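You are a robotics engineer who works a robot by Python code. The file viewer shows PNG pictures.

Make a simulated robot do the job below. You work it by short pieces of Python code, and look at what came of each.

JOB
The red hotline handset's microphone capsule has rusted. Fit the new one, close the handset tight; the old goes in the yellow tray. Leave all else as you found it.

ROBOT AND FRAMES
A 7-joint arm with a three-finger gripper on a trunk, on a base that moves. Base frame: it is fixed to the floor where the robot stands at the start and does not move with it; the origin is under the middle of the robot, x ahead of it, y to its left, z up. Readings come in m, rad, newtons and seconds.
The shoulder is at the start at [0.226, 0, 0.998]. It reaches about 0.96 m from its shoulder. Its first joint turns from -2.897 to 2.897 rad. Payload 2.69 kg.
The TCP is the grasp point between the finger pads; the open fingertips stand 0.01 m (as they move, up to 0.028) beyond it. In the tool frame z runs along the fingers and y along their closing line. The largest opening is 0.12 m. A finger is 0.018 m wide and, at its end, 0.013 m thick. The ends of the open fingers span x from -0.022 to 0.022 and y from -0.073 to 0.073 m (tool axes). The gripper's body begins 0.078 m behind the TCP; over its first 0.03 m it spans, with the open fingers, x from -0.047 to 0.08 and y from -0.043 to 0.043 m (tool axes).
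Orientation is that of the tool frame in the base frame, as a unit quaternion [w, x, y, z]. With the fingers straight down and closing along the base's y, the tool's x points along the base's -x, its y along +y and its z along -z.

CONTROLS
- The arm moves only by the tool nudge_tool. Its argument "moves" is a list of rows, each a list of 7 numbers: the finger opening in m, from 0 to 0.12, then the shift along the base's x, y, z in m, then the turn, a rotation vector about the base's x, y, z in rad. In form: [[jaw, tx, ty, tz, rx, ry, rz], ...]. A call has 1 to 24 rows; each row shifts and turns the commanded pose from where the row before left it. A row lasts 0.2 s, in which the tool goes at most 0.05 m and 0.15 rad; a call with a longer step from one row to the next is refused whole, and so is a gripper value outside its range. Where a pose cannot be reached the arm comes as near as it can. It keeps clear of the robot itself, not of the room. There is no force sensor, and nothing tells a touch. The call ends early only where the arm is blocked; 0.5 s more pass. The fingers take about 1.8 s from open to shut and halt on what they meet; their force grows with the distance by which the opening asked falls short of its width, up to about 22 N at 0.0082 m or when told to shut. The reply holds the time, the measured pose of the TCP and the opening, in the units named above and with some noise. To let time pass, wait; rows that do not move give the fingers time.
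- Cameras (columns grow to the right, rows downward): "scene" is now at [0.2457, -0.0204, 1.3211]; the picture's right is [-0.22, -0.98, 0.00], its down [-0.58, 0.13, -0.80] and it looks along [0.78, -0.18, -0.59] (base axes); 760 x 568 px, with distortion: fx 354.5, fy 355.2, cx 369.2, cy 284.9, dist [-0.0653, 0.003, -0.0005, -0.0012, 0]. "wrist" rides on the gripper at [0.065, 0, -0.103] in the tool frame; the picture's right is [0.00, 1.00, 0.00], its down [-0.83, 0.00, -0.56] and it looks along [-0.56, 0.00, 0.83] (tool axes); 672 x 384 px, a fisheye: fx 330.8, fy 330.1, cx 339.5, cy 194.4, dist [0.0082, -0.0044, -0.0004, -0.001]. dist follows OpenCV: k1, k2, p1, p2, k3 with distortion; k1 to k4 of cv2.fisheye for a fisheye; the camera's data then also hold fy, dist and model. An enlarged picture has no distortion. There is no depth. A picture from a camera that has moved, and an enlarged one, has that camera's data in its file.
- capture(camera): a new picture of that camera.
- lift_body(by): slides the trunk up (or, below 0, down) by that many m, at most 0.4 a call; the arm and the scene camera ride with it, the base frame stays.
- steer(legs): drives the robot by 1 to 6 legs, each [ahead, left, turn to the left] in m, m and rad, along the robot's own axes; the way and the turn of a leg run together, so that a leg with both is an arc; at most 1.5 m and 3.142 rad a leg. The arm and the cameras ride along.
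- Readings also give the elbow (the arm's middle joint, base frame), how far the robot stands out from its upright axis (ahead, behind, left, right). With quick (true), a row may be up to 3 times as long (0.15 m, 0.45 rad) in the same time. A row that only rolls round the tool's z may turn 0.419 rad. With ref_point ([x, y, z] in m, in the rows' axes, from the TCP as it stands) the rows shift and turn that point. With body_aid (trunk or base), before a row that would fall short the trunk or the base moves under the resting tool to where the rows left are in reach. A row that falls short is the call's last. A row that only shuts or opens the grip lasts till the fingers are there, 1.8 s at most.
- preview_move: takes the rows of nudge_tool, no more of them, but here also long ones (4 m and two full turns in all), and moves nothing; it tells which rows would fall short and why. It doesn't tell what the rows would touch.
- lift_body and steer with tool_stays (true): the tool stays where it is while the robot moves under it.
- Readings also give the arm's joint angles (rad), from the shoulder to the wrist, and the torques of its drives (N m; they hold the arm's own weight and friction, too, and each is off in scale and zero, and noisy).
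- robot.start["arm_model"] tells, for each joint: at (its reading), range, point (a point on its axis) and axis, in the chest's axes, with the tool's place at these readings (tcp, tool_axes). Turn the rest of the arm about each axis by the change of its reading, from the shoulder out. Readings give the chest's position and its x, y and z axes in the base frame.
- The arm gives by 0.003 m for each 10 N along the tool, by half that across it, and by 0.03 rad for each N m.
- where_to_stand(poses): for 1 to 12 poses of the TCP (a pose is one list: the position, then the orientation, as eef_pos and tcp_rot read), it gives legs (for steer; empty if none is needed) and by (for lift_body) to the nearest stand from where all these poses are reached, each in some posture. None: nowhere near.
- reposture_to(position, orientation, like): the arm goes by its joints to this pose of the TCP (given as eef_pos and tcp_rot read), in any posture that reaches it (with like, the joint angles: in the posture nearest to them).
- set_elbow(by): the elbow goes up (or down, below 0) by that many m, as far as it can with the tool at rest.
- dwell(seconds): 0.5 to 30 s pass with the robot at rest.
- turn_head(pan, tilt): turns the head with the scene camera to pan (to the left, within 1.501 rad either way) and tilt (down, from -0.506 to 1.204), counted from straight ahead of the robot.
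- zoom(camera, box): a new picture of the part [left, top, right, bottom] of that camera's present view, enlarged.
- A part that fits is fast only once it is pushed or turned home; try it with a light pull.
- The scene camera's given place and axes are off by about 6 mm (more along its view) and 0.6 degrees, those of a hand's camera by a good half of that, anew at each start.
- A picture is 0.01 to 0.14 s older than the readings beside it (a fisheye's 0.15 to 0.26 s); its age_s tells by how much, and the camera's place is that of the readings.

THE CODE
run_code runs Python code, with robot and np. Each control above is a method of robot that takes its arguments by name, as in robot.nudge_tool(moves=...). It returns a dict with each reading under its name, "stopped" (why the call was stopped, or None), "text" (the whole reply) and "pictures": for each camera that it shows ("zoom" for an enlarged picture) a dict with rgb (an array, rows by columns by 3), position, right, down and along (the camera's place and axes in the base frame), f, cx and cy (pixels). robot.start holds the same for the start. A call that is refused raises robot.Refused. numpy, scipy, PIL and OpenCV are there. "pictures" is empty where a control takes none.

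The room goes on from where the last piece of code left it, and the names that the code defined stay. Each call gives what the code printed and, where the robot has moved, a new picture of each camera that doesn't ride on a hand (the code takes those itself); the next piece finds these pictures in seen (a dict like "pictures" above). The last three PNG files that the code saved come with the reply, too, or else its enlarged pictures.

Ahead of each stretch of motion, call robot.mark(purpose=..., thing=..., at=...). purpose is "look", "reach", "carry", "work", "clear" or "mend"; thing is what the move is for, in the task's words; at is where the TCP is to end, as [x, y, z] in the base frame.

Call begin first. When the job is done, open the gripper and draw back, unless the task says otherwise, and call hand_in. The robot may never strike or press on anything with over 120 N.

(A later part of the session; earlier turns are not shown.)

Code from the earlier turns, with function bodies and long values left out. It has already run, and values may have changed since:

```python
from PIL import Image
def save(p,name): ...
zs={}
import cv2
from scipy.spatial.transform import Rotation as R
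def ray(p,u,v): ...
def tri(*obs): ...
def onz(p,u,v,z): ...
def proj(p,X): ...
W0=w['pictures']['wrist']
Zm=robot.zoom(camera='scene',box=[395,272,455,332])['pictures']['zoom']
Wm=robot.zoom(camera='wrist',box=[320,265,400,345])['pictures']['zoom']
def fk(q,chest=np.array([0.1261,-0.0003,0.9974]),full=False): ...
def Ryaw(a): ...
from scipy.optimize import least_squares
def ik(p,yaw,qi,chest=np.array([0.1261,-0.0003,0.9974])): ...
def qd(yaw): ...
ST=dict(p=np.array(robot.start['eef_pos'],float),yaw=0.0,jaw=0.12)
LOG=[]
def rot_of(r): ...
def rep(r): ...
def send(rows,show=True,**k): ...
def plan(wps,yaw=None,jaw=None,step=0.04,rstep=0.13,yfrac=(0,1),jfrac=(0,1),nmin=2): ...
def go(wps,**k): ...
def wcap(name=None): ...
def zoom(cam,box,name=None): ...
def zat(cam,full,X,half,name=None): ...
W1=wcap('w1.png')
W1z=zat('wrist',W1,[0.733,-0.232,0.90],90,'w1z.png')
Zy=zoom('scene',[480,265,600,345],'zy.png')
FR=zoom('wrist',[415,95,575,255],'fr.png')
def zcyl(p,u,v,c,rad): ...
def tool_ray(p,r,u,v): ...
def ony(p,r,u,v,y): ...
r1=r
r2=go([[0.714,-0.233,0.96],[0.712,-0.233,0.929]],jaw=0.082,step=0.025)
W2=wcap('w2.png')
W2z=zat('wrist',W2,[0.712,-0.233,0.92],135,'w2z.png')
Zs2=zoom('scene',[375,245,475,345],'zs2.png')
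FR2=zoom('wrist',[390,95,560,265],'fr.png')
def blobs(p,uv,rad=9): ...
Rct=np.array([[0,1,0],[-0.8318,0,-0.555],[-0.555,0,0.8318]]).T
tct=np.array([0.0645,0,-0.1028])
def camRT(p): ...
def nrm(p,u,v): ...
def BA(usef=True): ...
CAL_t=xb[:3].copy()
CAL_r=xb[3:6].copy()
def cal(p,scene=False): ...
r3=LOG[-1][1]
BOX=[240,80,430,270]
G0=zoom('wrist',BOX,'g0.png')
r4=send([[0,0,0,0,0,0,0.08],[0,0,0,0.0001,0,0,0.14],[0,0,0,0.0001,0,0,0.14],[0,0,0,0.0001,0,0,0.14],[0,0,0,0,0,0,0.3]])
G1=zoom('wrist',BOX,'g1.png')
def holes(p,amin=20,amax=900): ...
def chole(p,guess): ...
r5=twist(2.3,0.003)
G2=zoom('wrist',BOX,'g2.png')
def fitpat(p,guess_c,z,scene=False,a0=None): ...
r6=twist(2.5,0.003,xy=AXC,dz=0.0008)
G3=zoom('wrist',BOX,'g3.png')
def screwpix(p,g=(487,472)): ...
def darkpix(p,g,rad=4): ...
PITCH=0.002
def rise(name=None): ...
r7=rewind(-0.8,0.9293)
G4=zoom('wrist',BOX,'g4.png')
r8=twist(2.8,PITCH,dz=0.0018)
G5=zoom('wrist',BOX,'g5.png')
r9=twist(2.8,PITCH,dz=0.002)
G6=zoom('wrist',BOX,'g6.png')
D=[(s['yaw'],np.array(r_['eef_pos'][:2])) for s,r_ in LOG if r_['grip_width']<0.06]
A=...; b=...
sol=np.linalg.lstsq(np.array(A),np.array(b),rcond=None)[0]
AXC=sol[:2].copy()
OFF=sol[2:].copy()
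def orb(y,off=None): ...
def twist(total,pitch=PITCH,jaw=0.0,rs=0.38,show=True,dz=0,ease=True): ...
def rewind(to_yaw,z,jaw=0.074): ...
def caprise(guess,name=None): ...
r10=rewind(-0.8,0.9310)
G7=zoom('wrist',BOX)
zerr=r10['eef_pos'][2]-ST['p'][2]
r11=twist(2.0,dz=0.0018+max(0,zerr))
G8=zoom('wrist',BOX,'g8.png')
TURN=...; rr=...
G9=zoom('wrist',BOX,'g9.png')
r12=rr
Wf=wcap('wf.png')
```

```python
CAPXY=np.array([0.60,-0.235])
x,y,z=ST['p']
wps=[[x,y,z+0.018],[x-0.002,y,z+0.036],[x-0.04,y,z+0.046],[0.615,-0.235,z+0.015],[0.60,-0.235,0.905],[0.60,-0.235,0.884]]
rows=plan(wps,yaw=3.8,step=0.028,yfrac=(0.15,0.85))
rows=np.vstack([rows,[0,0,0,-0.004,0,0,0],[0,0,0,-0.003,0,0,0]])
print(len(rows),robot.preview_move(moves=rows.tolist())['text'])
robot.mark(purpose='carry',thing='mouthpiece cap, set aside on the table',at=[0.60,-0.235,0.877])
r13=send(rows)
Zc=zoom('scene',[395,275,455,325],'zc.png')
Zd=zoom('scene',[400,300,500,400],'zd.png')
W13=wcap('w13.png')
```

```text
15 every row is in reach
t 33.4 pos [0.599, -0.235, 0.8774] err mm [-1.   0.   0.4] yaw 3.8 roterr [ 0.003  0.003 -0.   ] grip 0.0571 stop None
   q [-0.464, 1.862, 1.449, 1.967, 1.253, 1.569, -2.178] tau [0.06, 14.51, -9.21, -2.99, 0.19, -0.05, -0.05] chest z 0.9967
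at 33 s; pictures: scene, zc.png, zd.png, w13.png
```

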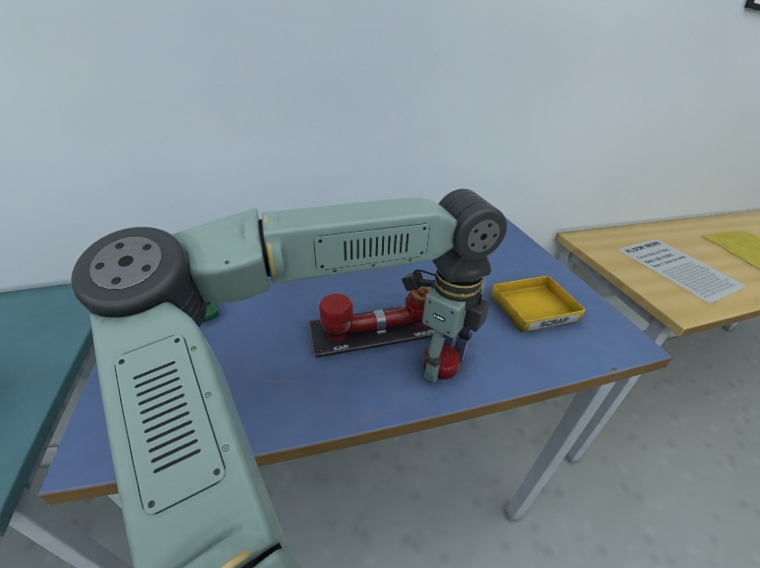

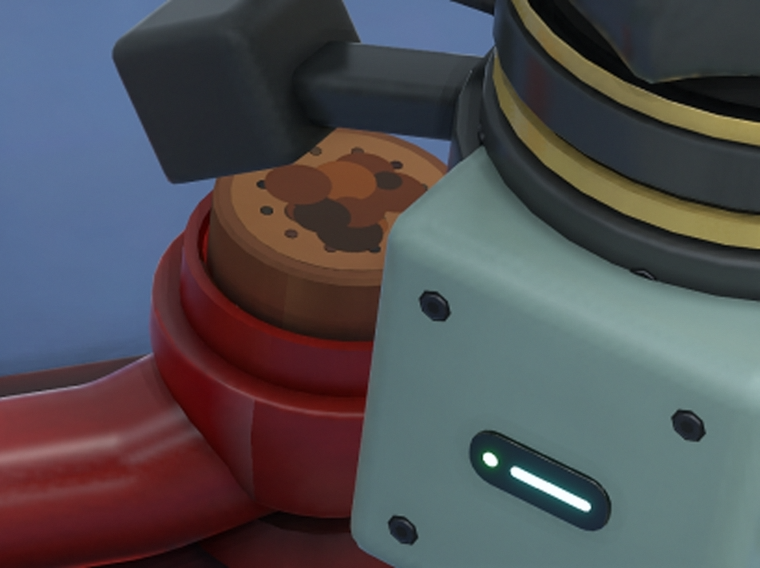

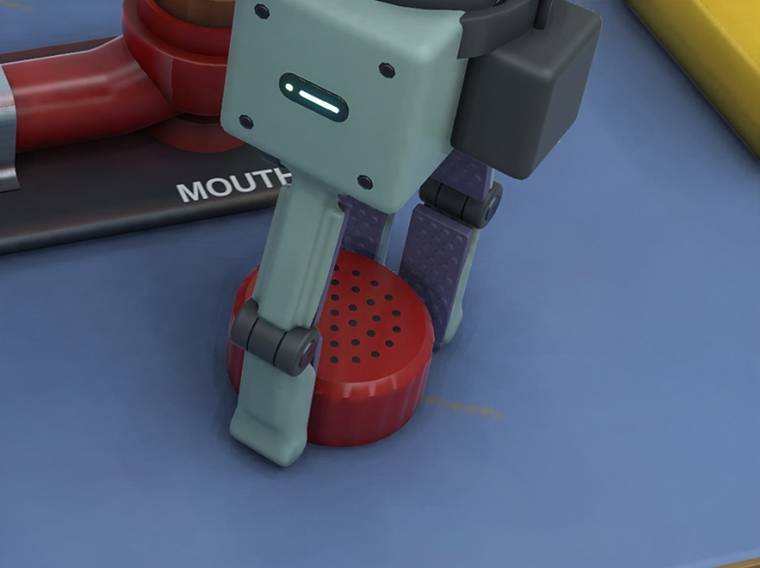

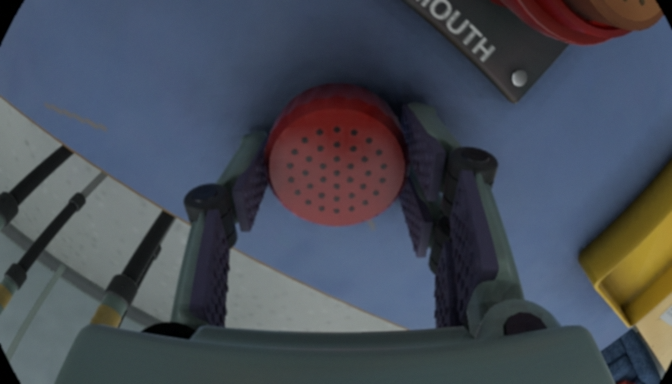

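```python
Ws=zoom('wrist',[340,195,410,265],'ws.png')
r14=send([[0,0,0,-0.0025,0,0,0]])
print(tri((cal(W13),371,229),(cal(zs['b']),50,35),(cal(W2),122,30),(cal(Wf),151,166)))
```

```text
t 33.7 pos [0.5997, -0.2352, 0.8779] err mm [-0.3 -0.2  3.4] yaw 3.8 roterr [ 0.  0. -0.] grip 0.0571 stop None
   q [-0.464, 1.861, 1.45, 1.969, 1.257, 1.567, -2.182] tau [-0.36, 13.04, -8.22, -2.12, 0.14, -0.23, -0.07] chest z 0.9968
(array([ 0.5742, -0.2796,  0.848 ]), [0.002584848533539855, 0.0030929801538477288, 0.001486371219864015, 0.006050278793033378])
at 34 s; pictures: scene, ws.png
```

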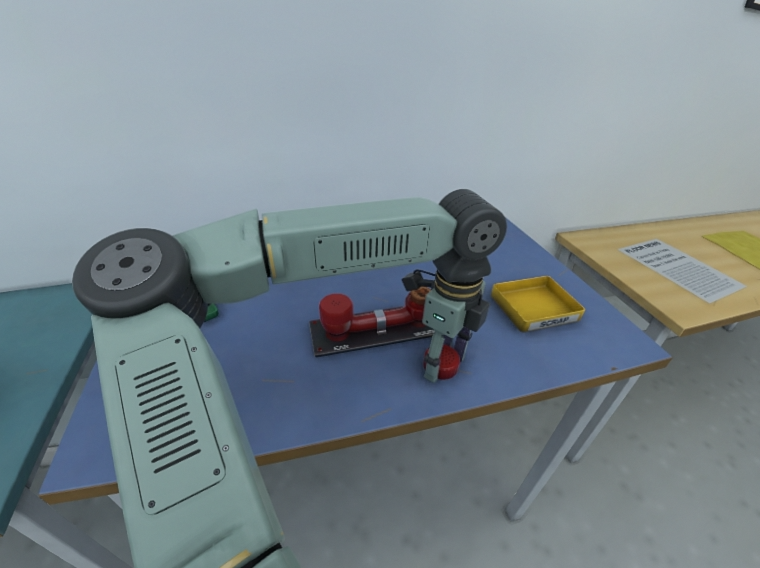

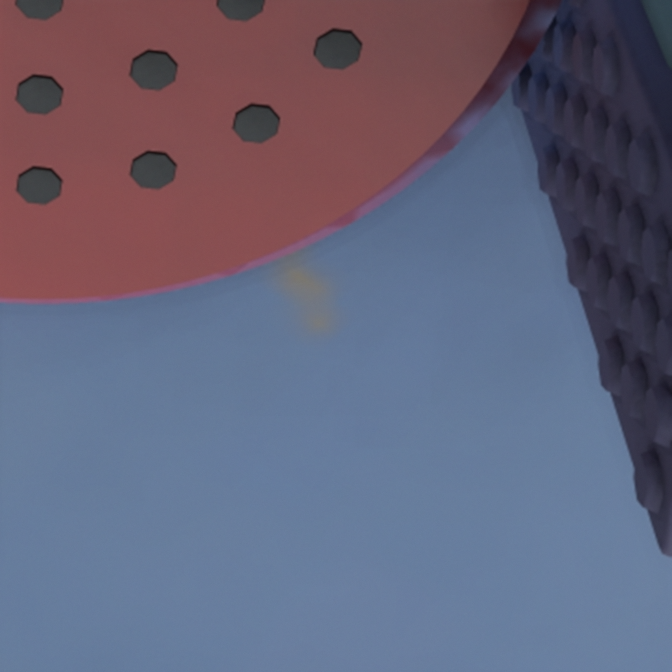

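```python
CAP_TCP=np.array([0.5995,-0.2351,0.8777]); CAP_YAW=3.8
robot.mark(purpose='clear',thing='mouthpiece cap',at=[0.60,-0.235,0.93])
send([[0.076,0,0,0.0025,0,0,0]])
robot.mark(purpose='reach',thing='rusted microphone capsule',at=[*AXC,0.934])
r15=go([[0.60,-0.235,0.91],[0.612,-0.235,0.95],[0.66,-0.234,0.968],[*AXC,0.958]],yaw=2.7,jaw=0.066,step=0.035,yfrac=(0.2,1),jfrac=(0.5,1))
W15=wcap(); C0=zoom('wrist',[240,30,430,220],'c0.png'); Zc2=zoom('scene',[392,268,452,328],'zc2.png')
Zd2=zoom('scene',[400,325,490,395],'zd2.png')
```

```text
t 34.5 pos [0.5993, -0.2345, 0.877] err mm [-0.7  0.5  0. ] yaw 3.8 roterr [ 0.  0. -0.] grip 0.0762 stop None
   q [-0.464, 1.862, 1.447, 1.969, 1.255, 1.567, -2.18] tau [-0.18, 14.15, -9.12, -2.96, 0.13, -0.01, 0.03] chest z 0.9966
t 37.4 pos [0.7107, -0.2351, 0.9589] err mm [-1.  -1.8  0.9] yaw 2.7 roterr [-0.001  0.004 -0.002] grip 0.0662 stop None
   q [-0.342, 1.855, 1.36, 1.501, 1.29, 1.794, -0.777] tau [-0.19, 17.45, -9.11, -1.97, 0.15, -0.13, -0.01] chest z 0.9976
at 37 s; pictures: scene, c0.png, zc2.png, zd2.png
```

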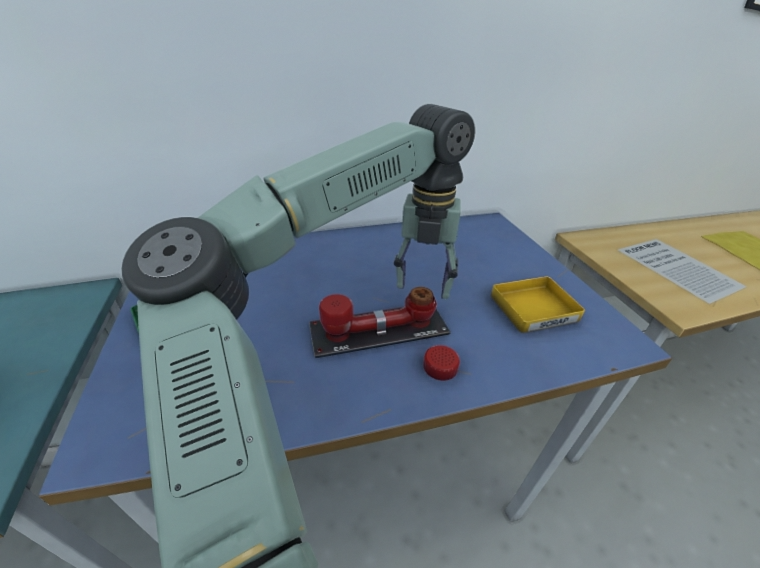

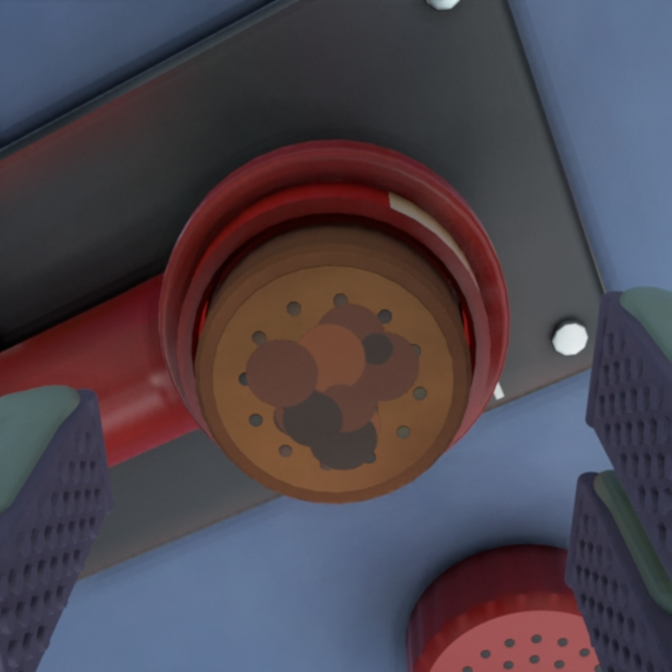

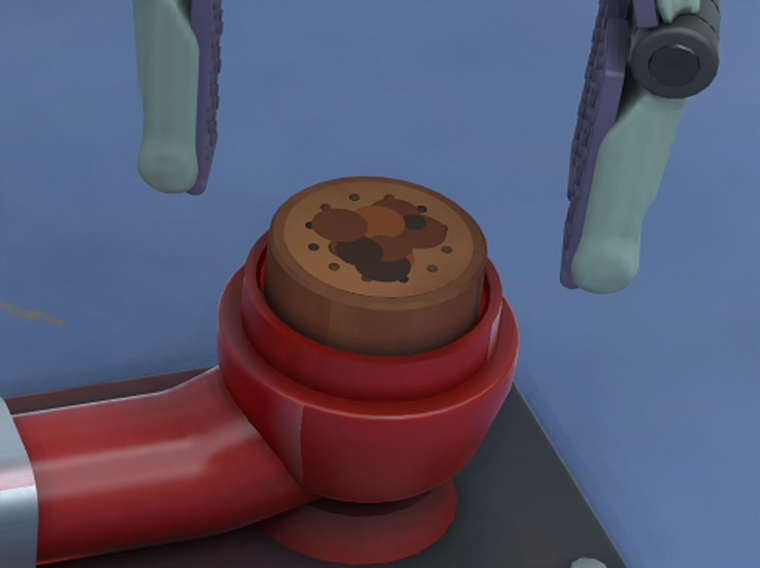

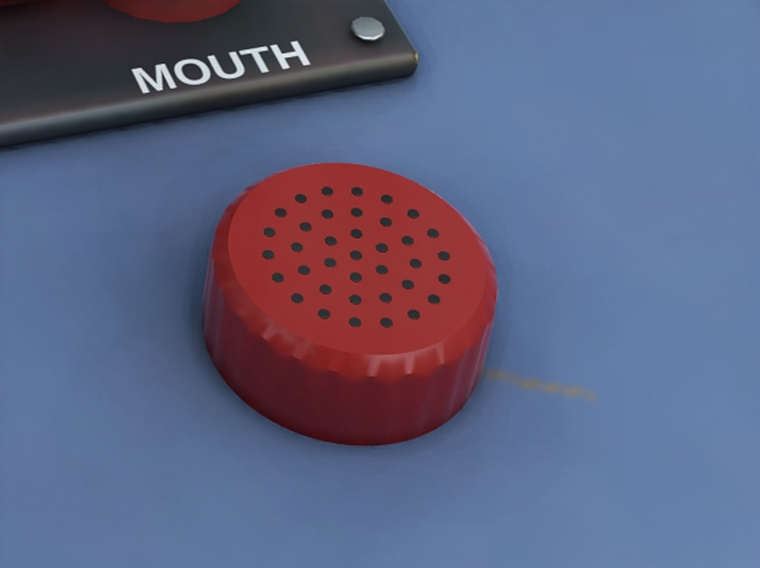

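```python
def circfit(obs,x0,fix=None):
    def f(x):
        res=[]
        for p,pts in obs:
            for u,v in pts:
                P=onz(p,u,v,x[2]); res.append((np.linalg.norm(P[:2]-x[:2])-x[3])/0.0003)
        if fix:
            for i,(val,sd) in fix.items(): res.append((x[i]-val)/sd)
        return res
    s=least_squares(f,x0,x_scale=0.001); return s.x,np.sqrt(np.mean(s.fun**2))*0.3
def drawc(p,circs,name,col=(0,255,0)):
    im=np.ascontiguousarray(p['rgb'].copy())
    for x,y,z,rad in circs:
        for a in np.linspace(0,2*np.pi,48,endpoint=False):
            u,v=proj(p,[x+rad*np.cos(a),y+rad*np.sin(a),z]); cv2.circle(im,(int(round(u)),int(round(v))),1,col,-1)
    Image.fromarray(im).save(name)
sc=cal(Zc2,True); wc=cal(C0)
print('cap top via scene',onz(cal(Zm,True),351.5,181.3,0.9215))
inner=circfit([(sc,[(283,232),(473,247),(368,182),(388,297),(310,272),(445,203)]),(wc,[(213,372),(453,380),(335,265),(335,492),(250,290),(420,460)])],[.712,-.233,.915,.019]); print('face',inner)
col=circfit([(sc,[(243,275),(503,290),(375,359),(280,328),(470,335)]),(wc,[(191,340),(478,335),(335,206),(235,245),(435,247)])],[.712,-.233,.905,.025]); print('collar',col)
sh=circfit([(sc,[(218,315),(519,335),(380,416),(260,382),(480,390)]),(wc,[(165,320),(505,320),(335,153),(220,200),(455,205)])],[.712,-.233,.897,.03]); print('shoulder',sh)
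drawc(sc,[inner[0],col[0],sh[0]],'o1.png'); drawc(wc,[inner[0],col[0],sh[0]],'o2.png')
print('tips',[ony(cal(C0),r15,*uv,s*0.0335) for uv,s in [((97,394),-1),((113,500),-1),((603,296),1),((587,420),1),((578,478),1),((566,580),1)]])
```

```text
cap top via scene [ 0.713  -0.2345  0.9215]
face (array([ 0.7157, -0.2347,  0.9152,  0.0182]), np.float64(0.7393414971287539))
collar (array([ 0.7146, -0.2342,  0.9057,  0.0242]), np.float64(0.9252947168249732))
shoulder (array([ 0.7152, -0.2343,  0.8948,  0.0289]), np.float64(0.7206169846249731))
tips [array([ 0.0125, -0.0335,  0.021 ]), array([-0.003 , -0.0335,  0.0211]), array([0.0201, 0.0335, 0.0358]), array([0.0018, 0.0335, 0.0359]), array([-0.0082,  0.0335,  0.0369]), array([-0.0262,  0.0335,  0.0362])]
at 37 s; pictures: o1.png, o2.png
```

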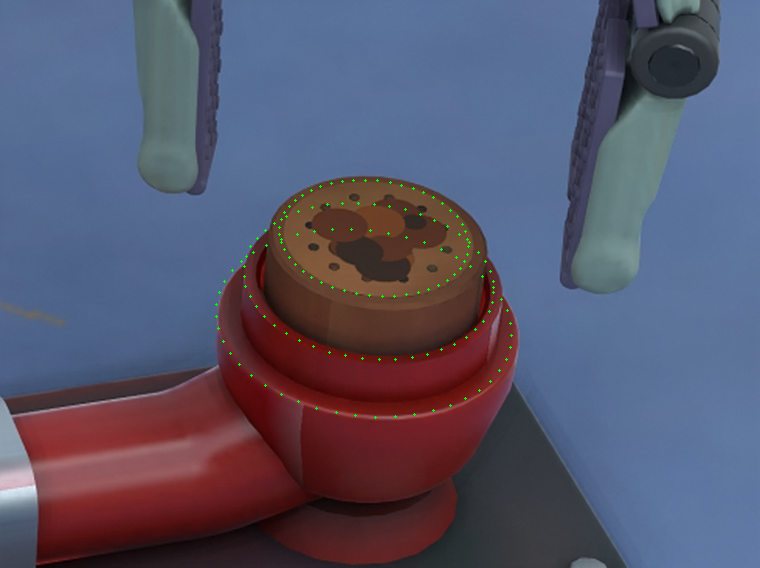

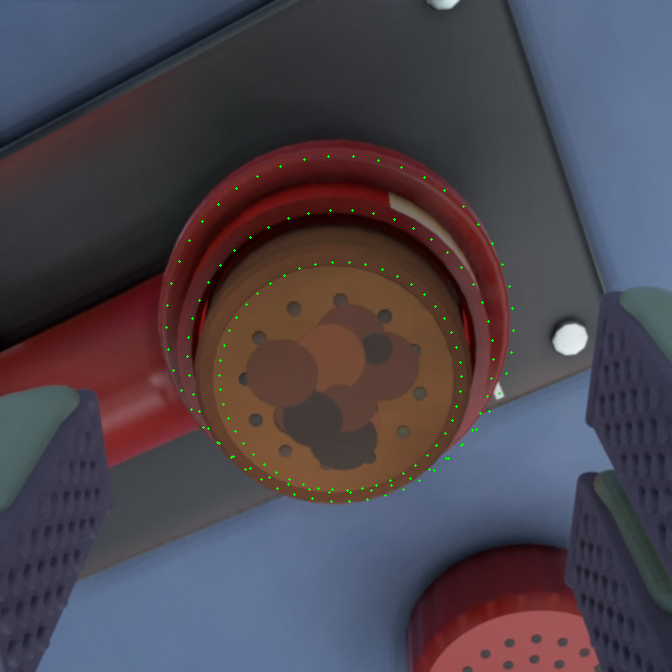

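```python
def avgpose(cam,n=12,verbose=False):
    ps=[robot.capture(camera=cam) for _ in range(n)]
    P=np.array([p['pictures'][cam]['position'] for p in ps]); Rs=R.from_matrix([camRT(p['pictures'][cam])[0] for p in ps]); Rm=Rs.mean()
    if verbose:
        print('sd pos',P.std(0)*1000,'sd rot',(Rs*Rm.inv()).as_rotvec().std(0)); print(ps[0].keys())
    out=dict(position=P.mean(0),right=Rm.as_matrix()[:,0],down=Rm.as_matrix()[:,1],along=Rm.as_matrix()[:,2])
    if 'eef_pos' in ps[0]:
        E=np.array([p['eef_pos'] for p in ps]); out['eef']=E.mean(0)
        if verbose: print('eef',E.mean(0),E.std(0)*1000)
    return out
def wp(p,ap): q=dict(p); q.update(ap); return q
aw=avgpose('wrist',verbose=True); as_=avgpose('scene',verbose=True)
print(aw['position'],C0['position'],as_['position'],Zc2['position'])
sc=cal(wp(Zc2,as_),True); wc=cal(wp(C0,aw))
fx={0:(0.713,0.0001),1:(-0.2345,0.0003)}
print('face',circfit([(sc,[(283,232),(473,247),(368,182),(388,297),(310,272),(445,203)])],[.712,-.233,.915,.019],fx))
print('collar',circfit([(sc,[(243,275),(503,290),(375,359),(280,328),(470,335)])],[.712,-.233,.905,.025],fx))
print('sh',circfit([(sc,[(218,315),(519,335),(380,416),(260,382),(480,390)])],[.712,-.233,.897,.03],fx))
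for z_ in [0.915,0.917,0.919]:
    print('wrist face',circfit([(wc,[(213,372),(453,380),(335,265),(335,492),(250,290),(420,460)])],[.712,-.233,.915,.019],{2:(z_,1e-5)}))
```

```text
sd pos [0. 0. 0.] sd rot [0. 0. 0.]
dict_keys(['stopped', 'text', 'taken', 'pictures'])
sd pos [0. 0. 0.] sd rot [0. 0. 0.]
dict_keys(['stopped', 'text', 'taken', 'pictures'])
[ 0.7715 -0.2614  1.0619] [ 0.7715 -0.2614  1.0619] [ 0.2458 -0.0204  1.3211] [ 0.2458 -0.0204  1.3211]
face (array([ 0.713 , -0.2346,  0.917 ,  0.018 ]), np.float64(0.1765544856151809))
collar (array([ 0.713 , -0.2342,  0.9078,  0.025 ]), np.float64(0.2763818870618138))
sh (array([ 0.713 , -0.2342,  0.8971,  0.0293]), np.float64(0.32860246767852175))
wrist face (array([ 0.7158, -0.2336,  0.915 ,  0.0183]), np.float64(0.21111663784847065))
wrist face (array([ 0.7165, -0.234 ,  0.917 ,  0.0181]), np.float64(0.208266731568138))
wrist face (array([ 0.7173, -0.2343,  0.919 ,  0.0178]), np.float64(0.205416825287822))
at 37 s; pictures: none, as the robot has not moved
```

```python
rd=robot.dwell(seconds=0.5); rep(rd)
C1=zoom('wrist',[240,30,430,220],'c1.png'); print(C1['position'],C1['age_s'],C0['age_s'])
Rm=rot_of(rd); print(Rm.T@(C1['position']-rd['eef_pos']))
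print(np.abs(C1['rgb'].astype(int)-C0['rgb']).mean())
```

```text
t 37.9 pos [0.7108, -0.2349, 0.959] err mm [-0.9 -1.6  1. ] yaw 2.7 roterr [-0.002  0.002  0.002] grip 0.0662 stop None
   q [-0.344, 1.855, 1.36, 1.503, 1.292, 1.792, -0.782] tau [-0.36, 18.07, -9.11, -1.69, 0.13, -0.08, -0.06] chest z 0.9976
[ 0.7709 -0.2606  1.0615] 0.203 0.194
[ 0.0652 -0.0021 -0.1026]
15.43620308366402
at 38 s; pictures: scene, c1.png
```

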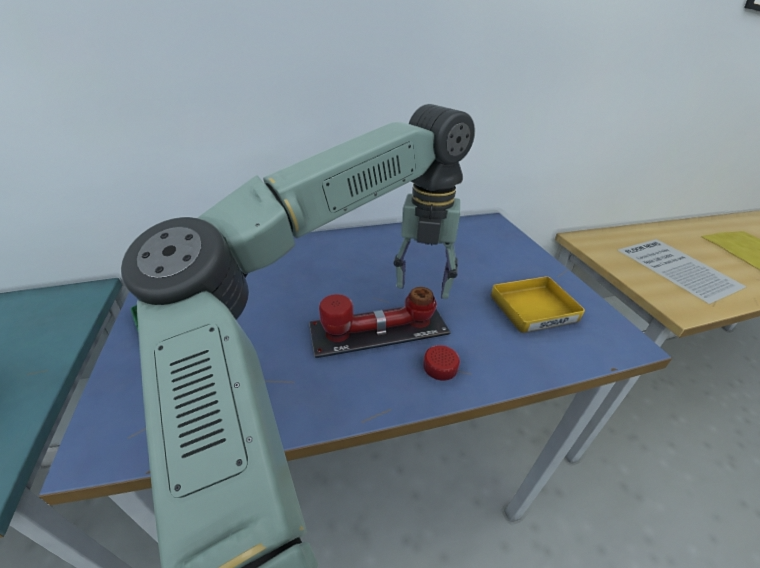

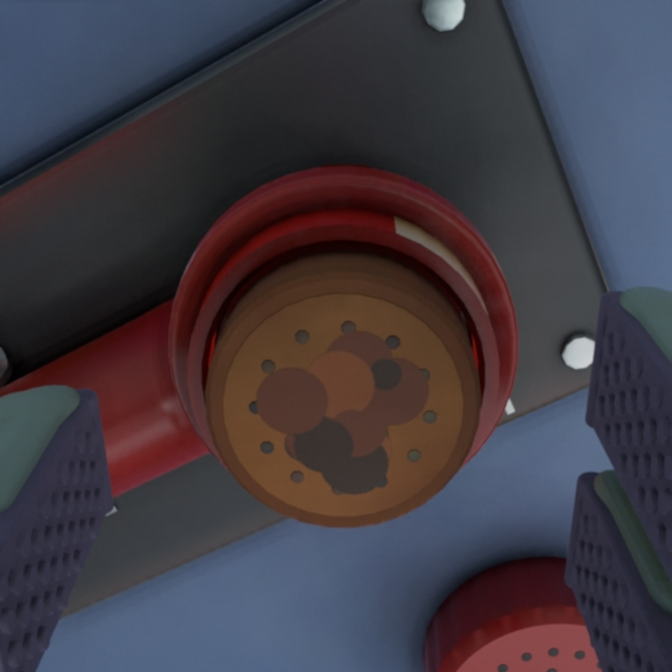

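```python
wc=cal(C1)
for z_ in [0.915,0.917,0.919]:
    print('wrist face',circfit([(wc,[(224,398),(461,405),(343,293),(345,516)])],[.712,-.233,.915,.019],{2:(z_,1e-5)}))
print('outer',circfit([(wc,[(206,398),(480,405),(345,526)])],[.712,-.233,.915,.021],{2:(0.917,1e-5)}))
print('collar',circfit([(wc,[(189,365),(499,365),(345,228)])],[.712,-.233,.908,.025],{2:(0.9075,1e-5)}))
print('collar inner',circfit([(wc,[(205,360),(484,362),(345,240)])],[.712,-.233,.908,.025],{2:(0.9075,1e-5)}))
def cam_tool(p):
    R2=Rct@R.from_rotvec(CAL_r).as_matrix(); q=dict(p); q.update(position=tct+Rct@CAL_t,right=R2[:,0],down=R2[:,1],along=R2[:,2]); return q
def onplane(p,u,v,ax,val):
    o,d=ray(p,u,v); return o+d*(val-o[ax])/d[ax]
print('tips',[onplane(cam_tool(C1),*uv,1,s*0.0342) for uv,s in [((97,394),-1),((113,500),-1),((603,296),1),((587,420),1),((578,478),1),((566,580),1)]])
print('cap in tool',[onplane(cam_tool(G0),u,v,2,zz) for u,v,zz in [(344.7,349.5,0.0061),(341,344.5,0.0075),(344.6,338.4,0.007)]])
Zc3=zoom('scene',[392,268,452,328],'zc3.png')
```

```text
wrist face (array([ 0.711 , -0.2328,  0.915 ,  0.0182]), np.float64(0.09160658660340526))
wrist face (array([ 0.7118, -0.2332,  0.917 ,  0.018 ]), np.float64(0.09036660877790137))
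wrist face (array([ 0.7126, -0.2336,  0.919 ,  0.0177]), np.float64(0.08912663095242214))
outer (array([ 0.7123, -0.2336,  0.917 ,  0.0206]), np.float64(2.6308384096408563e-14))
collar (array([ 0.7118, -0.2334,  0.9075,  0.0245]), np.float64(1.0146278828150447e-13))
collar inner (array([ 0.7124, -0.2338,  0.9075,  0.0221]), np.float64(1.645148127103733e-12))
tips [array([ 0.007 , -0.0342,  0.0316]), array([-0.0097, -0.0342,  0.0316]), array([0.0205, 0.0342, 0.0308]), array([0.0028, 0.0342, 0.031 ]), array([-0.0068,  0.0342,  0.0321]), array([-0.0243,  0.0342,  0.0316])]
cap in tool [array([-0.0004,  0.0003,  0.0061]), array([-0.0005, -0.0001,  0.0075]), array([0.0006, 0.0003, 0.007 ])]
at 38 s; pictures: zc3.png
```

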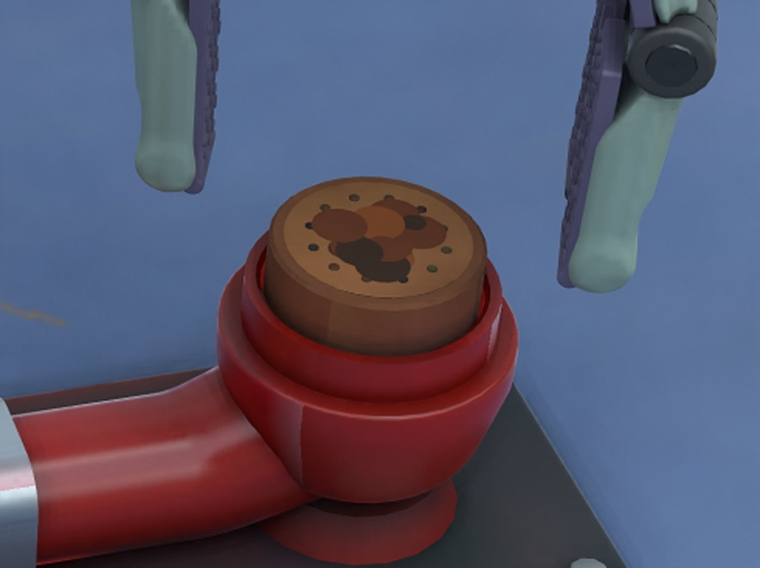

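```python
def tcp_from_cam(p):
    Rc,t=camRT(p); Rt=Rc@Rct.T; return t-Rt@tct,Rt
for nm,p,rr in [('W0',W0,robot.start),('W1',W1,r1),('W2',W2,r2),('G0',G0,r3),('G1',G1,r4),('G2',G2,r5),('G3',G3,r6),('G4',G4,r7),('G5',G5,r8),('G6',G6,r9),('G7',G7,r10),('G8',G8,r11),('G9',G9,r12),('W13',W13,r13),('C0',C0,r15),('C1',C1,rd)]:
    t,Rt=tcp_from_cam(p); Tq=fk(np.array(rr['joint angles']),np.array(rr['chest position']))
    print(nm,t,np.round((t-rr['eef_pos'])*1000,1),np.round(R.from_matrix(Rt@rot_of(rr).T).as_rotvec(),3),np.round((Tq[:3,3]-rr['eef_pos'])*1000,1),rr['robot x, y, heading'])
o,d=ray(cal(Zc3,True),197,193); tgt=np.array([0.712,-0.234])+[0.0141-0.008,0.030+0.004]+np.array([0.0013,-0.0012]); tt=(tgt-o[:2])@d[:2]/(d[:2]@d[:2]); print('tip',o+tt*d,tgt)
o,d=ray(cal(Zc3,True),568,287); tgt=np.array([0.712,-0.234])+[-0.0141-0.022*.904,-0.030+0.022*.427]+np.array([0.0013,-0.0012]); tt=(tgt-o[:2])@d[:2]/(d[:2]@d[:2]); print('tip',o+tt*d,tgt)
```

```text
W0 [ 0.461  -0.2547  1.0211] [ 0.3  0.8 -0.3] [-0.     0.     0.005] [ 0.4 -0.6  0.6] [-0.0006, -0.0006, 0.0]
W1 [ 0.7327 -0.2316  0.9852] [ 0.3 -0.5 -0.9] [-0.     0.001  0.006] [ 0.4 -0.7 -0.1] [-0.0006, -0.0006, 0.0]
W2 [ 0.7118 -0.2333  0.9308] [-0.2  0.3  0.6] [-0.002 -0.001  0.004] [ 0.   1.5 -0.8] [-0.0006, -0.0006, 0.0]
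G0 [ 0.7122 -0.2333  0.9276] [0.  0.8 0. ] [-0.001 -0.002  0.006] [-0.6  0.6  1. ] [-0.0006, -0.0006, 0.0]
G1 [ 0.7116 -0.2338  0.9281] [-1.   0.2  0.3] [0.001 0.001 0.005] [-0.5 -0.   1. ] [-0.0006, -0.0006, 0.0]
G2 [ 0.712  -0.2324  0.9285] [ 0.  -0.4 -0.3] [0.003 0.001 0.004] [-0.3 -1.   1.1] [-0.0006, -0.0006, 0.0]
G3 [ 0.7127 -0.2346  0.9288] [ 1.5 -0.9 -1.3] [-0.002 -0.     0.007] [ 0.  -0.2  0.3] [-0.0006, -0.0006, 0.0]
G4 [ 0.7121 -0.2338  0.9305] [-0.7  0.7 -0.6] [ 0.    -0.     0.003] [-0.5  0.1  0.4] [-0.0006, -0.0006, 0.0]
G5 [ 0.7111 -0.2331  0.9308] [ 0.5 -0.8 -1.5] [ 0.003 -0.     0.007] [ 1.2  0.8 -2.1] [-0.0006, -0.0006, 0.0]
G6 [ 0.7125 -0.2348  0.9312] [ 0.9  0.3 -1.9] [-0.001 -0.001  0.007] [0.5 0.1 0.5] [-0.0005, -0.0006, 0.0]
G7 [ 0.7131 -0.2334  0.9321] [ 0.1  1.8 -0.5] [-0.002 -0.001  0.004] [-0.3 -0.7  0.3] [-0.0006, -0.0006, 0.0]
G8 [ 0.7129 -0.2327  0.9343] [ 0.4 -0.3  2. ] [-0.001 -0.002  0.006] [-0.1 -1.5  0.7] [-0.0006, -0.0006, 0.0]
G9 [ 0.711  -0.2349  0.9367] [-0.1  0.7 -1. ] [-0.005  0.     0.003] [ 0.  -1.  -0.7] [-0.0006, -0.0006, 0.0]
W13 [ 0.5987 -0.235   0.8784] [-0.3 -0.   1. ] [-0.002  0.001  0.005] [2.2 0.3 1.1] [-0.0006, -0.0006, 0.0]
C0 [ 0.7127 -0.2339  0.9594] [2.  1.2 0.5] [0.001 0.    0.002] [ 0.6  2.1 -0.1] [-0.0006, -0.0006, 0.0]
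C1 [ 0.7121 -0.2335  0.9588] [ 1.3  1.4 -0.2] [0.    0.    0.004] [ 0.9  2.4 -0.4] [-0.0006, -0.0006, 0.0]
tip [ 0.72   -0.1996  0.9286] [ 0.7194 -0.2012]
tip [ 0.6783 -0.2578  0.9281] [ 0.6793 -0.2558]
at 38 s; pictures: none, as the robot has not moved
```

```python
sy=cal(Zy,True)
print('tray corner rim',tri((sy,275,386),(cal(zs['c']),462,209)),tri((sy,85,166),(cal(zs['c']),546,458)))
print('bottom',onz(sy,256,455,0.846),onz(sy,66,237,0.846))
for zr in [0.868,0.872]:
    cs=np.array([onz(sy,*c,zr) for c in [(85,165),(420,115),(655,320),(275,388)]]); print(cs,cs.mean(0))
robot.mark(purpose='reach',thing='rusted microphone capsule',at=[*AXC,0.9393])
send([[0.058,0,0,-0.008,0,0,0],[0.058,0,0,-0.0075,0,0,0],[0.058,0,0,-0.0032,0,0,0],[0.032,0,0,0,0,0,0]])
r16=LOG[-1][1]
C2=zoom('wrist',[240,60,430,250],'c2.png'); Zc4=zoom('scene',[392,268,452,328],'zc4.png')
```

```text
tray corner rim (array([ 0.6215, -0.3971,  0.8942]), [0.0004626353390691594, 0.00046263533906924423]) (array([ 0.7395, -0.4031,  0.8863]), [0.000817941517398579, 0.0008179415173986203])
bottom [ 0.6385 -0.416   0.846 ] [ 0.7507 -0.4118  0.846 ]
[[ 0.7623 -0.4204  0.868 ]
 [ 0.7624 -0.5551  0.868 ]
 [ 0.6458 -0.558   0.868 ]
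 [ 0.6448 -0.4201  0.868 ]] [ 0.7038 -0.4884  0.868 ]
[[ 0.7577 -0.4169  0.872 ]
 [ 0.7578 -0.5504  0.872 ]
 [ 0.6422 -0.5533  0.872 ]
 [ 0.6412 -0.4166  0.872 ]] [ 0.6997 -0.4843  0.872 ]
t 39.6 pos [0.7126, -0.2343, 0.9402] err mm [ 0.9 -1.   0.9] yaw 2.7 roterr [-0.002  0.002  0.002] grip 0.0401 stop None
   q [-0.351, 1.833, 1.381, 1.531, 1.311, 1.765, -0.792] tau [0.12, 17.76, -9.51, -1.98, 0.03, -0.09, -0.03] chest z 0.9976
at 40 s; pictures: scene, c2.png, zc4.png
```

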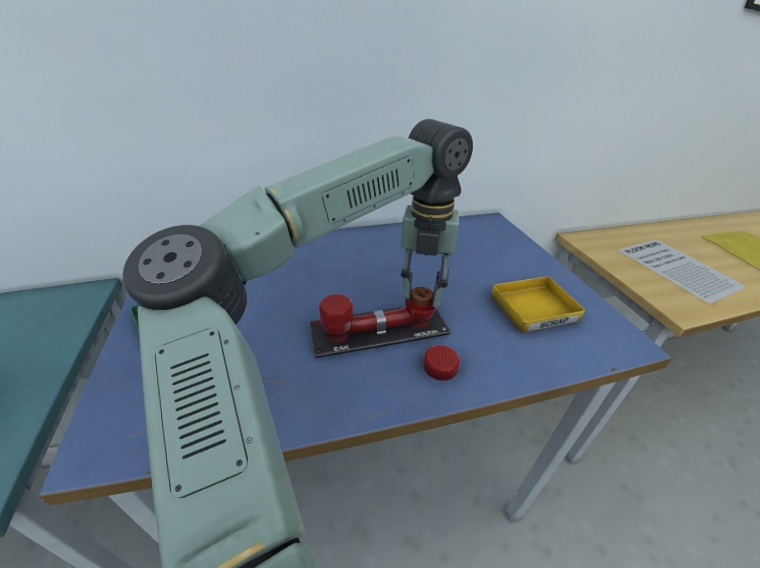

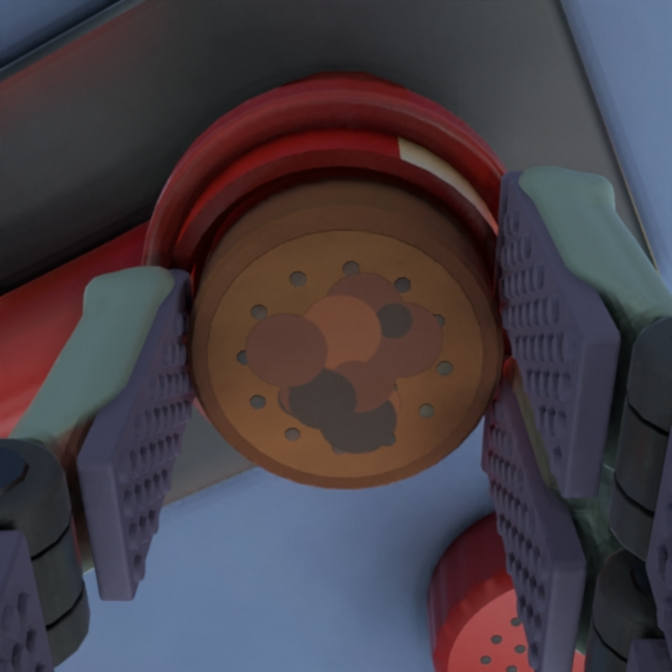

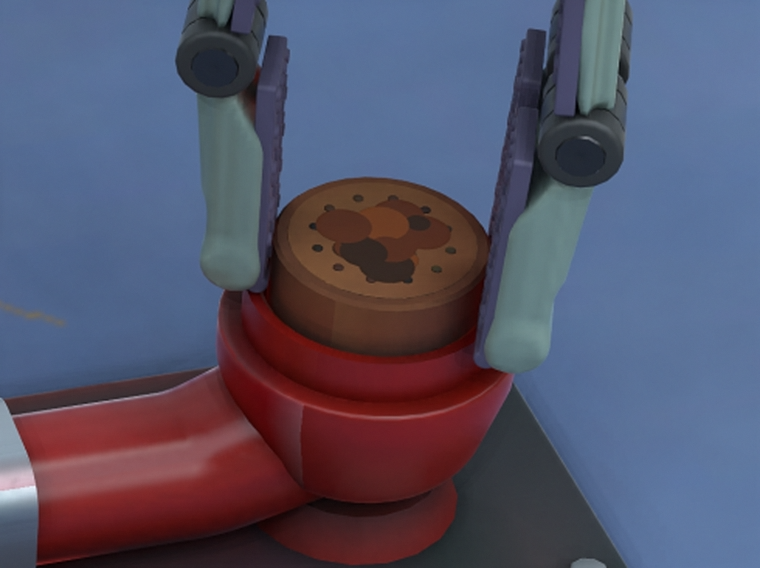

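```python
robot.mark(purpose='carry',thing='rusted microphone capsule to the yellow tray',at=[0.698,-0.483,0.895])
r17=send([[0.032,0,0,0.004,0,0,0],[0.032,0,0,0.009,0,0,0],[0.032,0,0,0.012,0,0,0],[0.032,0,0,0.008,0,0,0]])
Zc5=zoom('scene',[390,255,460,325],'zc5.png')
C3=zoom('wrist',[240,30,430,220],'c3.png')
```

```text
t 40.9 pos [0.7115, -0.2334, 0.9736] err mm [-0.2 -0.1  1.3] yaw 2.7 roterr [-0.002  0.002  0.002] grip 0.0401 stop None
   q [-0.333, 1.878, 1.351, 1.477, 1.276, 1.81, -0.773] tau [-0.65, 17.89, -9.31, -2.0, 0.02, -0.01, -0.06] chest z 0.9976
at 41 s; pictures: scene, zc5.png, c3.png
```

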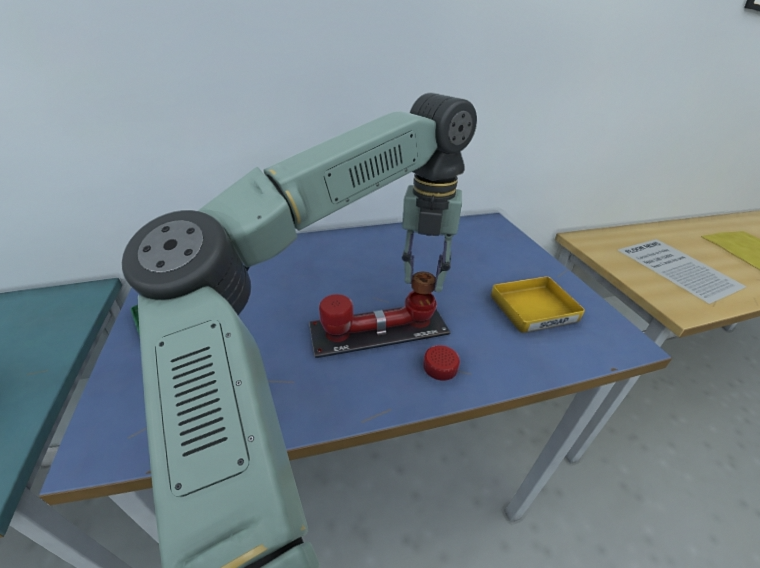

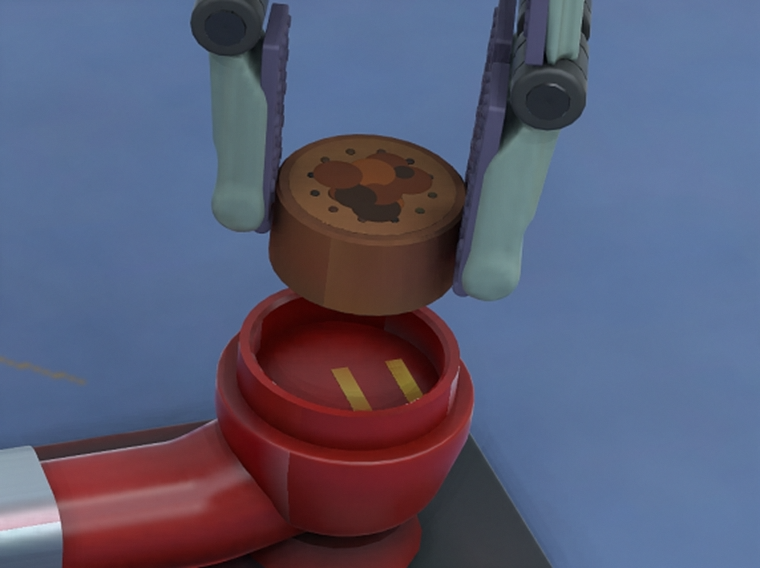

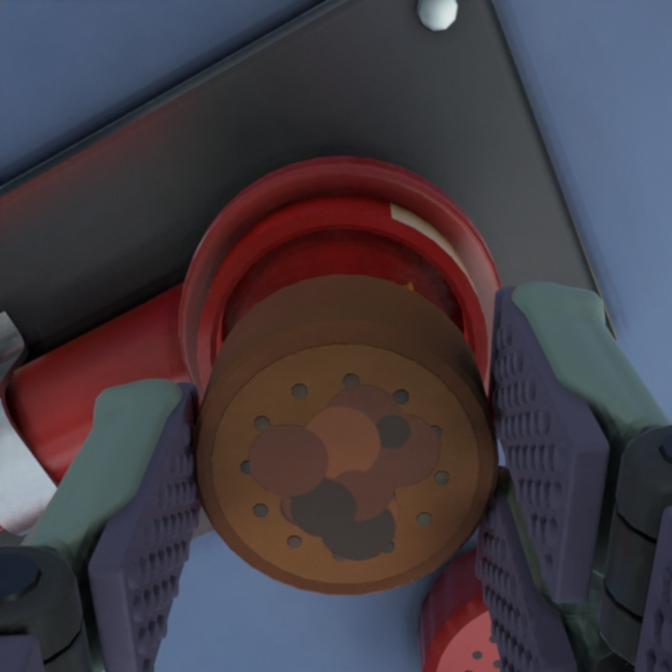

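```python
print(circfit([(cal(Zc5,True),[(269,252),(457,262),(365,316),(310,303),(420,303)])],[.712,-.233,.93,.021],{0:(0.713,0.0001),1:(-0.2345,0.0005)}))
print(circfit([(cal(Zc5,True),[(289,183),(453,195),(368,139),(378,237)])],[.712,-.233,.95,.018],{0:(0.713,0.0001),1:(-0.2345,0.0005)}))
rows=plan([[0.709,-0.30,0.972],[0.702,-0.43,0.955],[0.699,-0.482,0.925],[0.699,-0.485,0.897]],step=0.04)
rows=np.vstack([rows,[0.032,0,0,-0.005,0,0,0],[0.032,0,0,-0.003,0,0,0]])
print(len(rows),robot.preview_move(moves=rows.tolist())['text'])
r18=send(rows)
Zy2=zoom('scene',[480,255,600,345],'zy2.png')
Zk=zoom('scene',[397,280,447,320],'zk.png')
W18=wcap('w18.png')
```

```text
(array([ 0.713 , -0.2347,  0.9316,  0.0206]), np.float64(0.4897654020343826))
(array([ 0.713 , -0.235 ,  0.9508,  0.018 ]), np.float64(0.2548001243692379))
12 every row is in reach
t 43.4 pos [0.699, -0.485, 0.8916] err mm [0.  0.  2.6] yaw 2.7 roterr [-0.002  0.002  0.002] grip 0.0401 stop None
   q [0.391, 1.78, 1.583, 0.799, 1.41, 1.709, -0.759] tau [-0.49, 21.45, -5.89, -0.85, 0.0, -0.03, -0.07] chest z 0.9977
at 43 s; pictures: scene, zy2.png, zk.png, w18.png
```

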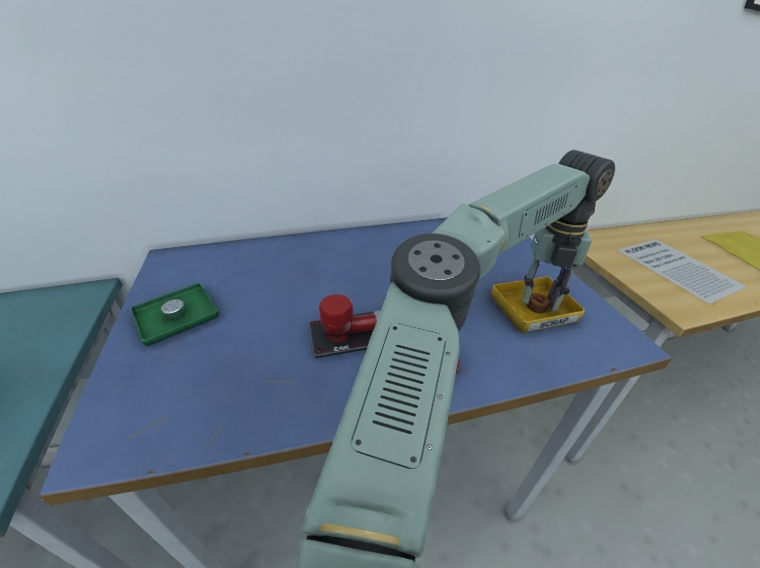

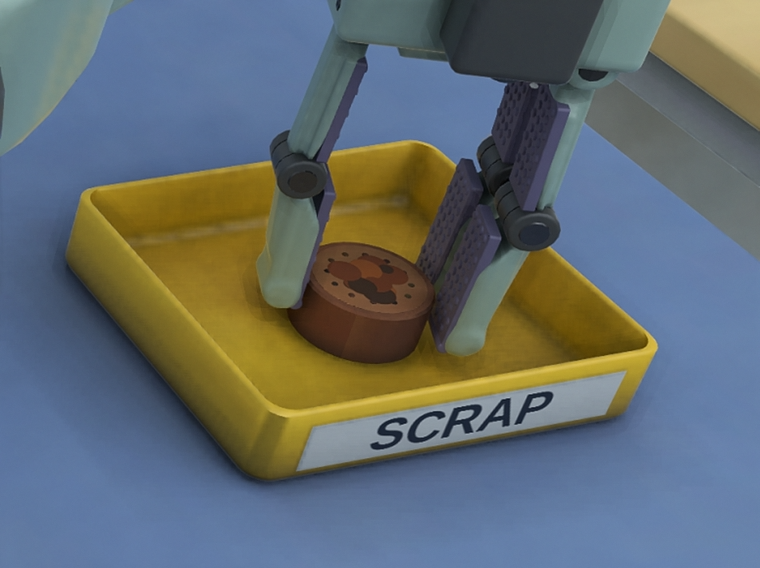

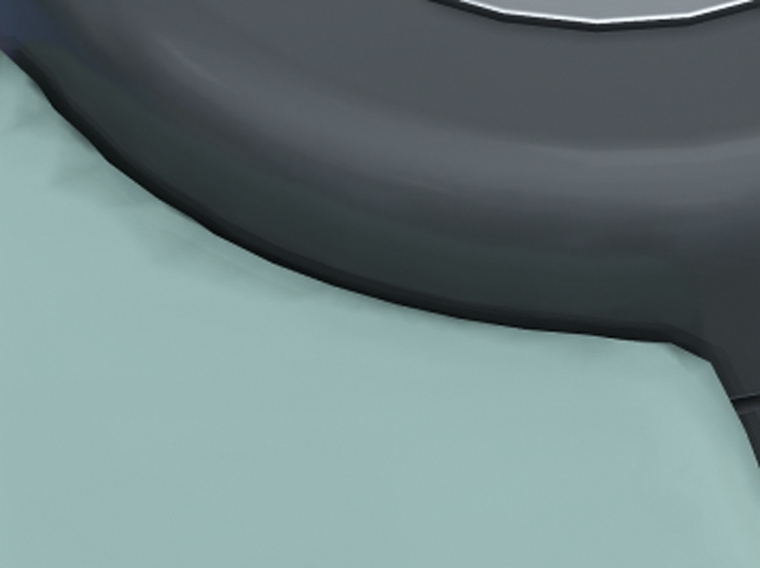

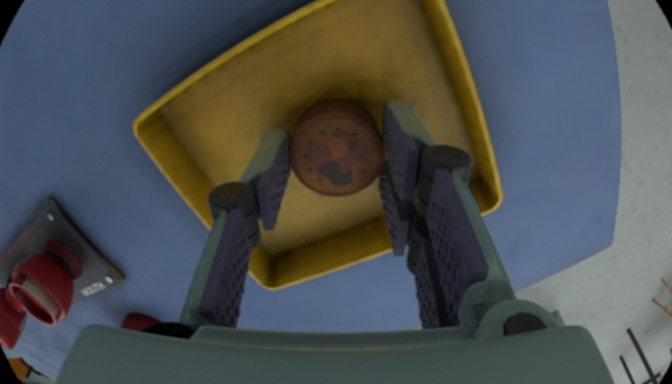

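```python
print(tcp_from_cam(W18)[0])
Zg2=zoom('scene',[120,272,230,355],'zg2.png'); Zg3=zoom('scene',[150,288,198,324],'zg3.png')
```

```text
[ 0.6997 -0.4852  0.8915]
at 43 s; pictures: zg2.png, zg3.png
```

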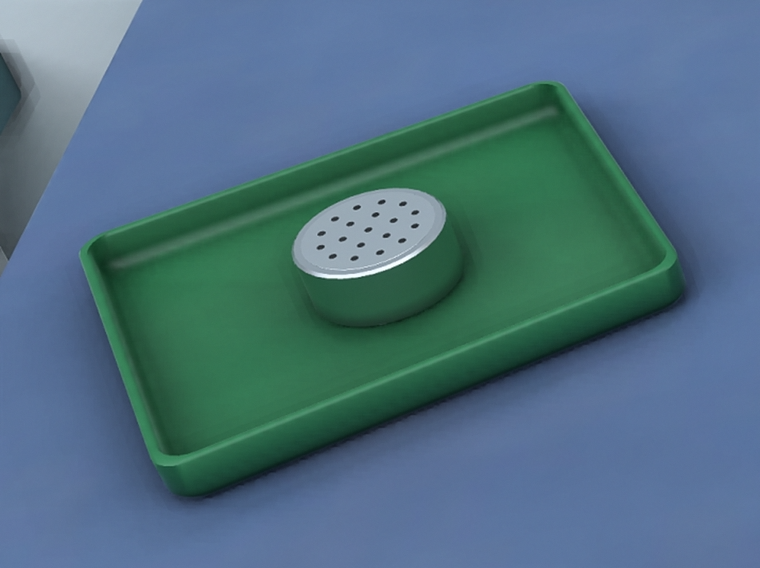

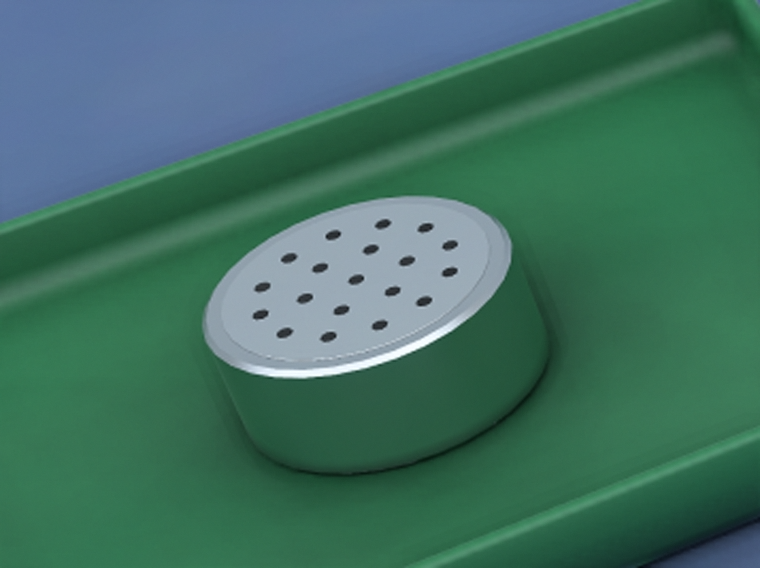

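```python
g=cal(Zg3,True)
print(onz(g,356,279,0.868),onz(cal(zs['a']),272,340,0.868),tri((g,356,279),(cal(zs['a']),272,340)))
print('rim',[onz(cal(Zg2,True),*c,0.861) for c in [(83,250),(555,83),(676,257),(163,463)]])
print('size',np.linalg.norm(onz(g,203,320,0.867)-onz(g,512,255,0.867)))
NEW=onz(g,356,279,0.868)
for yaw in [2.7,3.14,3.5]:
    rows=plan([[0.699,-0.485,0.92],[0.705,-0.46,0.965],[0.73,-0.28,0.992],[0.775,-0.05,0.992],[0.815,0.17,0.96],[NEW[0],NEW[1],0.92]],yaw=yaw,jaw=0.066,step=0.047,yfrac=(0.1,0.9))
    print(yaw,len(rows),robot.preview_move(moves=rows[:24].tolist())['text'])
print(ik(np.array([NEW[0],NEW[1],0.92]),3.14,np.array([-.87,1.7,1.4,1,1.57,1.7,0])))
```

```text
[0.8425 0.2348 0.868 ] [0.8306 0.2275 0.868 ] (array([0.8399, 0.2351, 0.8661]), [0.0031809177873508994, 0.0031809177873508695])
rim [array([0.8607, 0.3205, 0.861 ]), array([0.9184, 0.1946, 0.861 ]), array([0.8174, 0.1462, 0.861 ]), array([0.7594, 0.2722, 0.861 ])]
size 0.04221978297148898
2.7 21 every row is in reach
3.14 21 every row is in reach
3.5 21 every row is in reach
(array([-0.8235,  1.7496,  1.4005,  0.905 ,  1.5328,  1.8141, -0.1   ]), np.float64(5.763531009459116e-08), np.float64(2.3888853350841667e-06))
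at 43 s; pictures: scene
```

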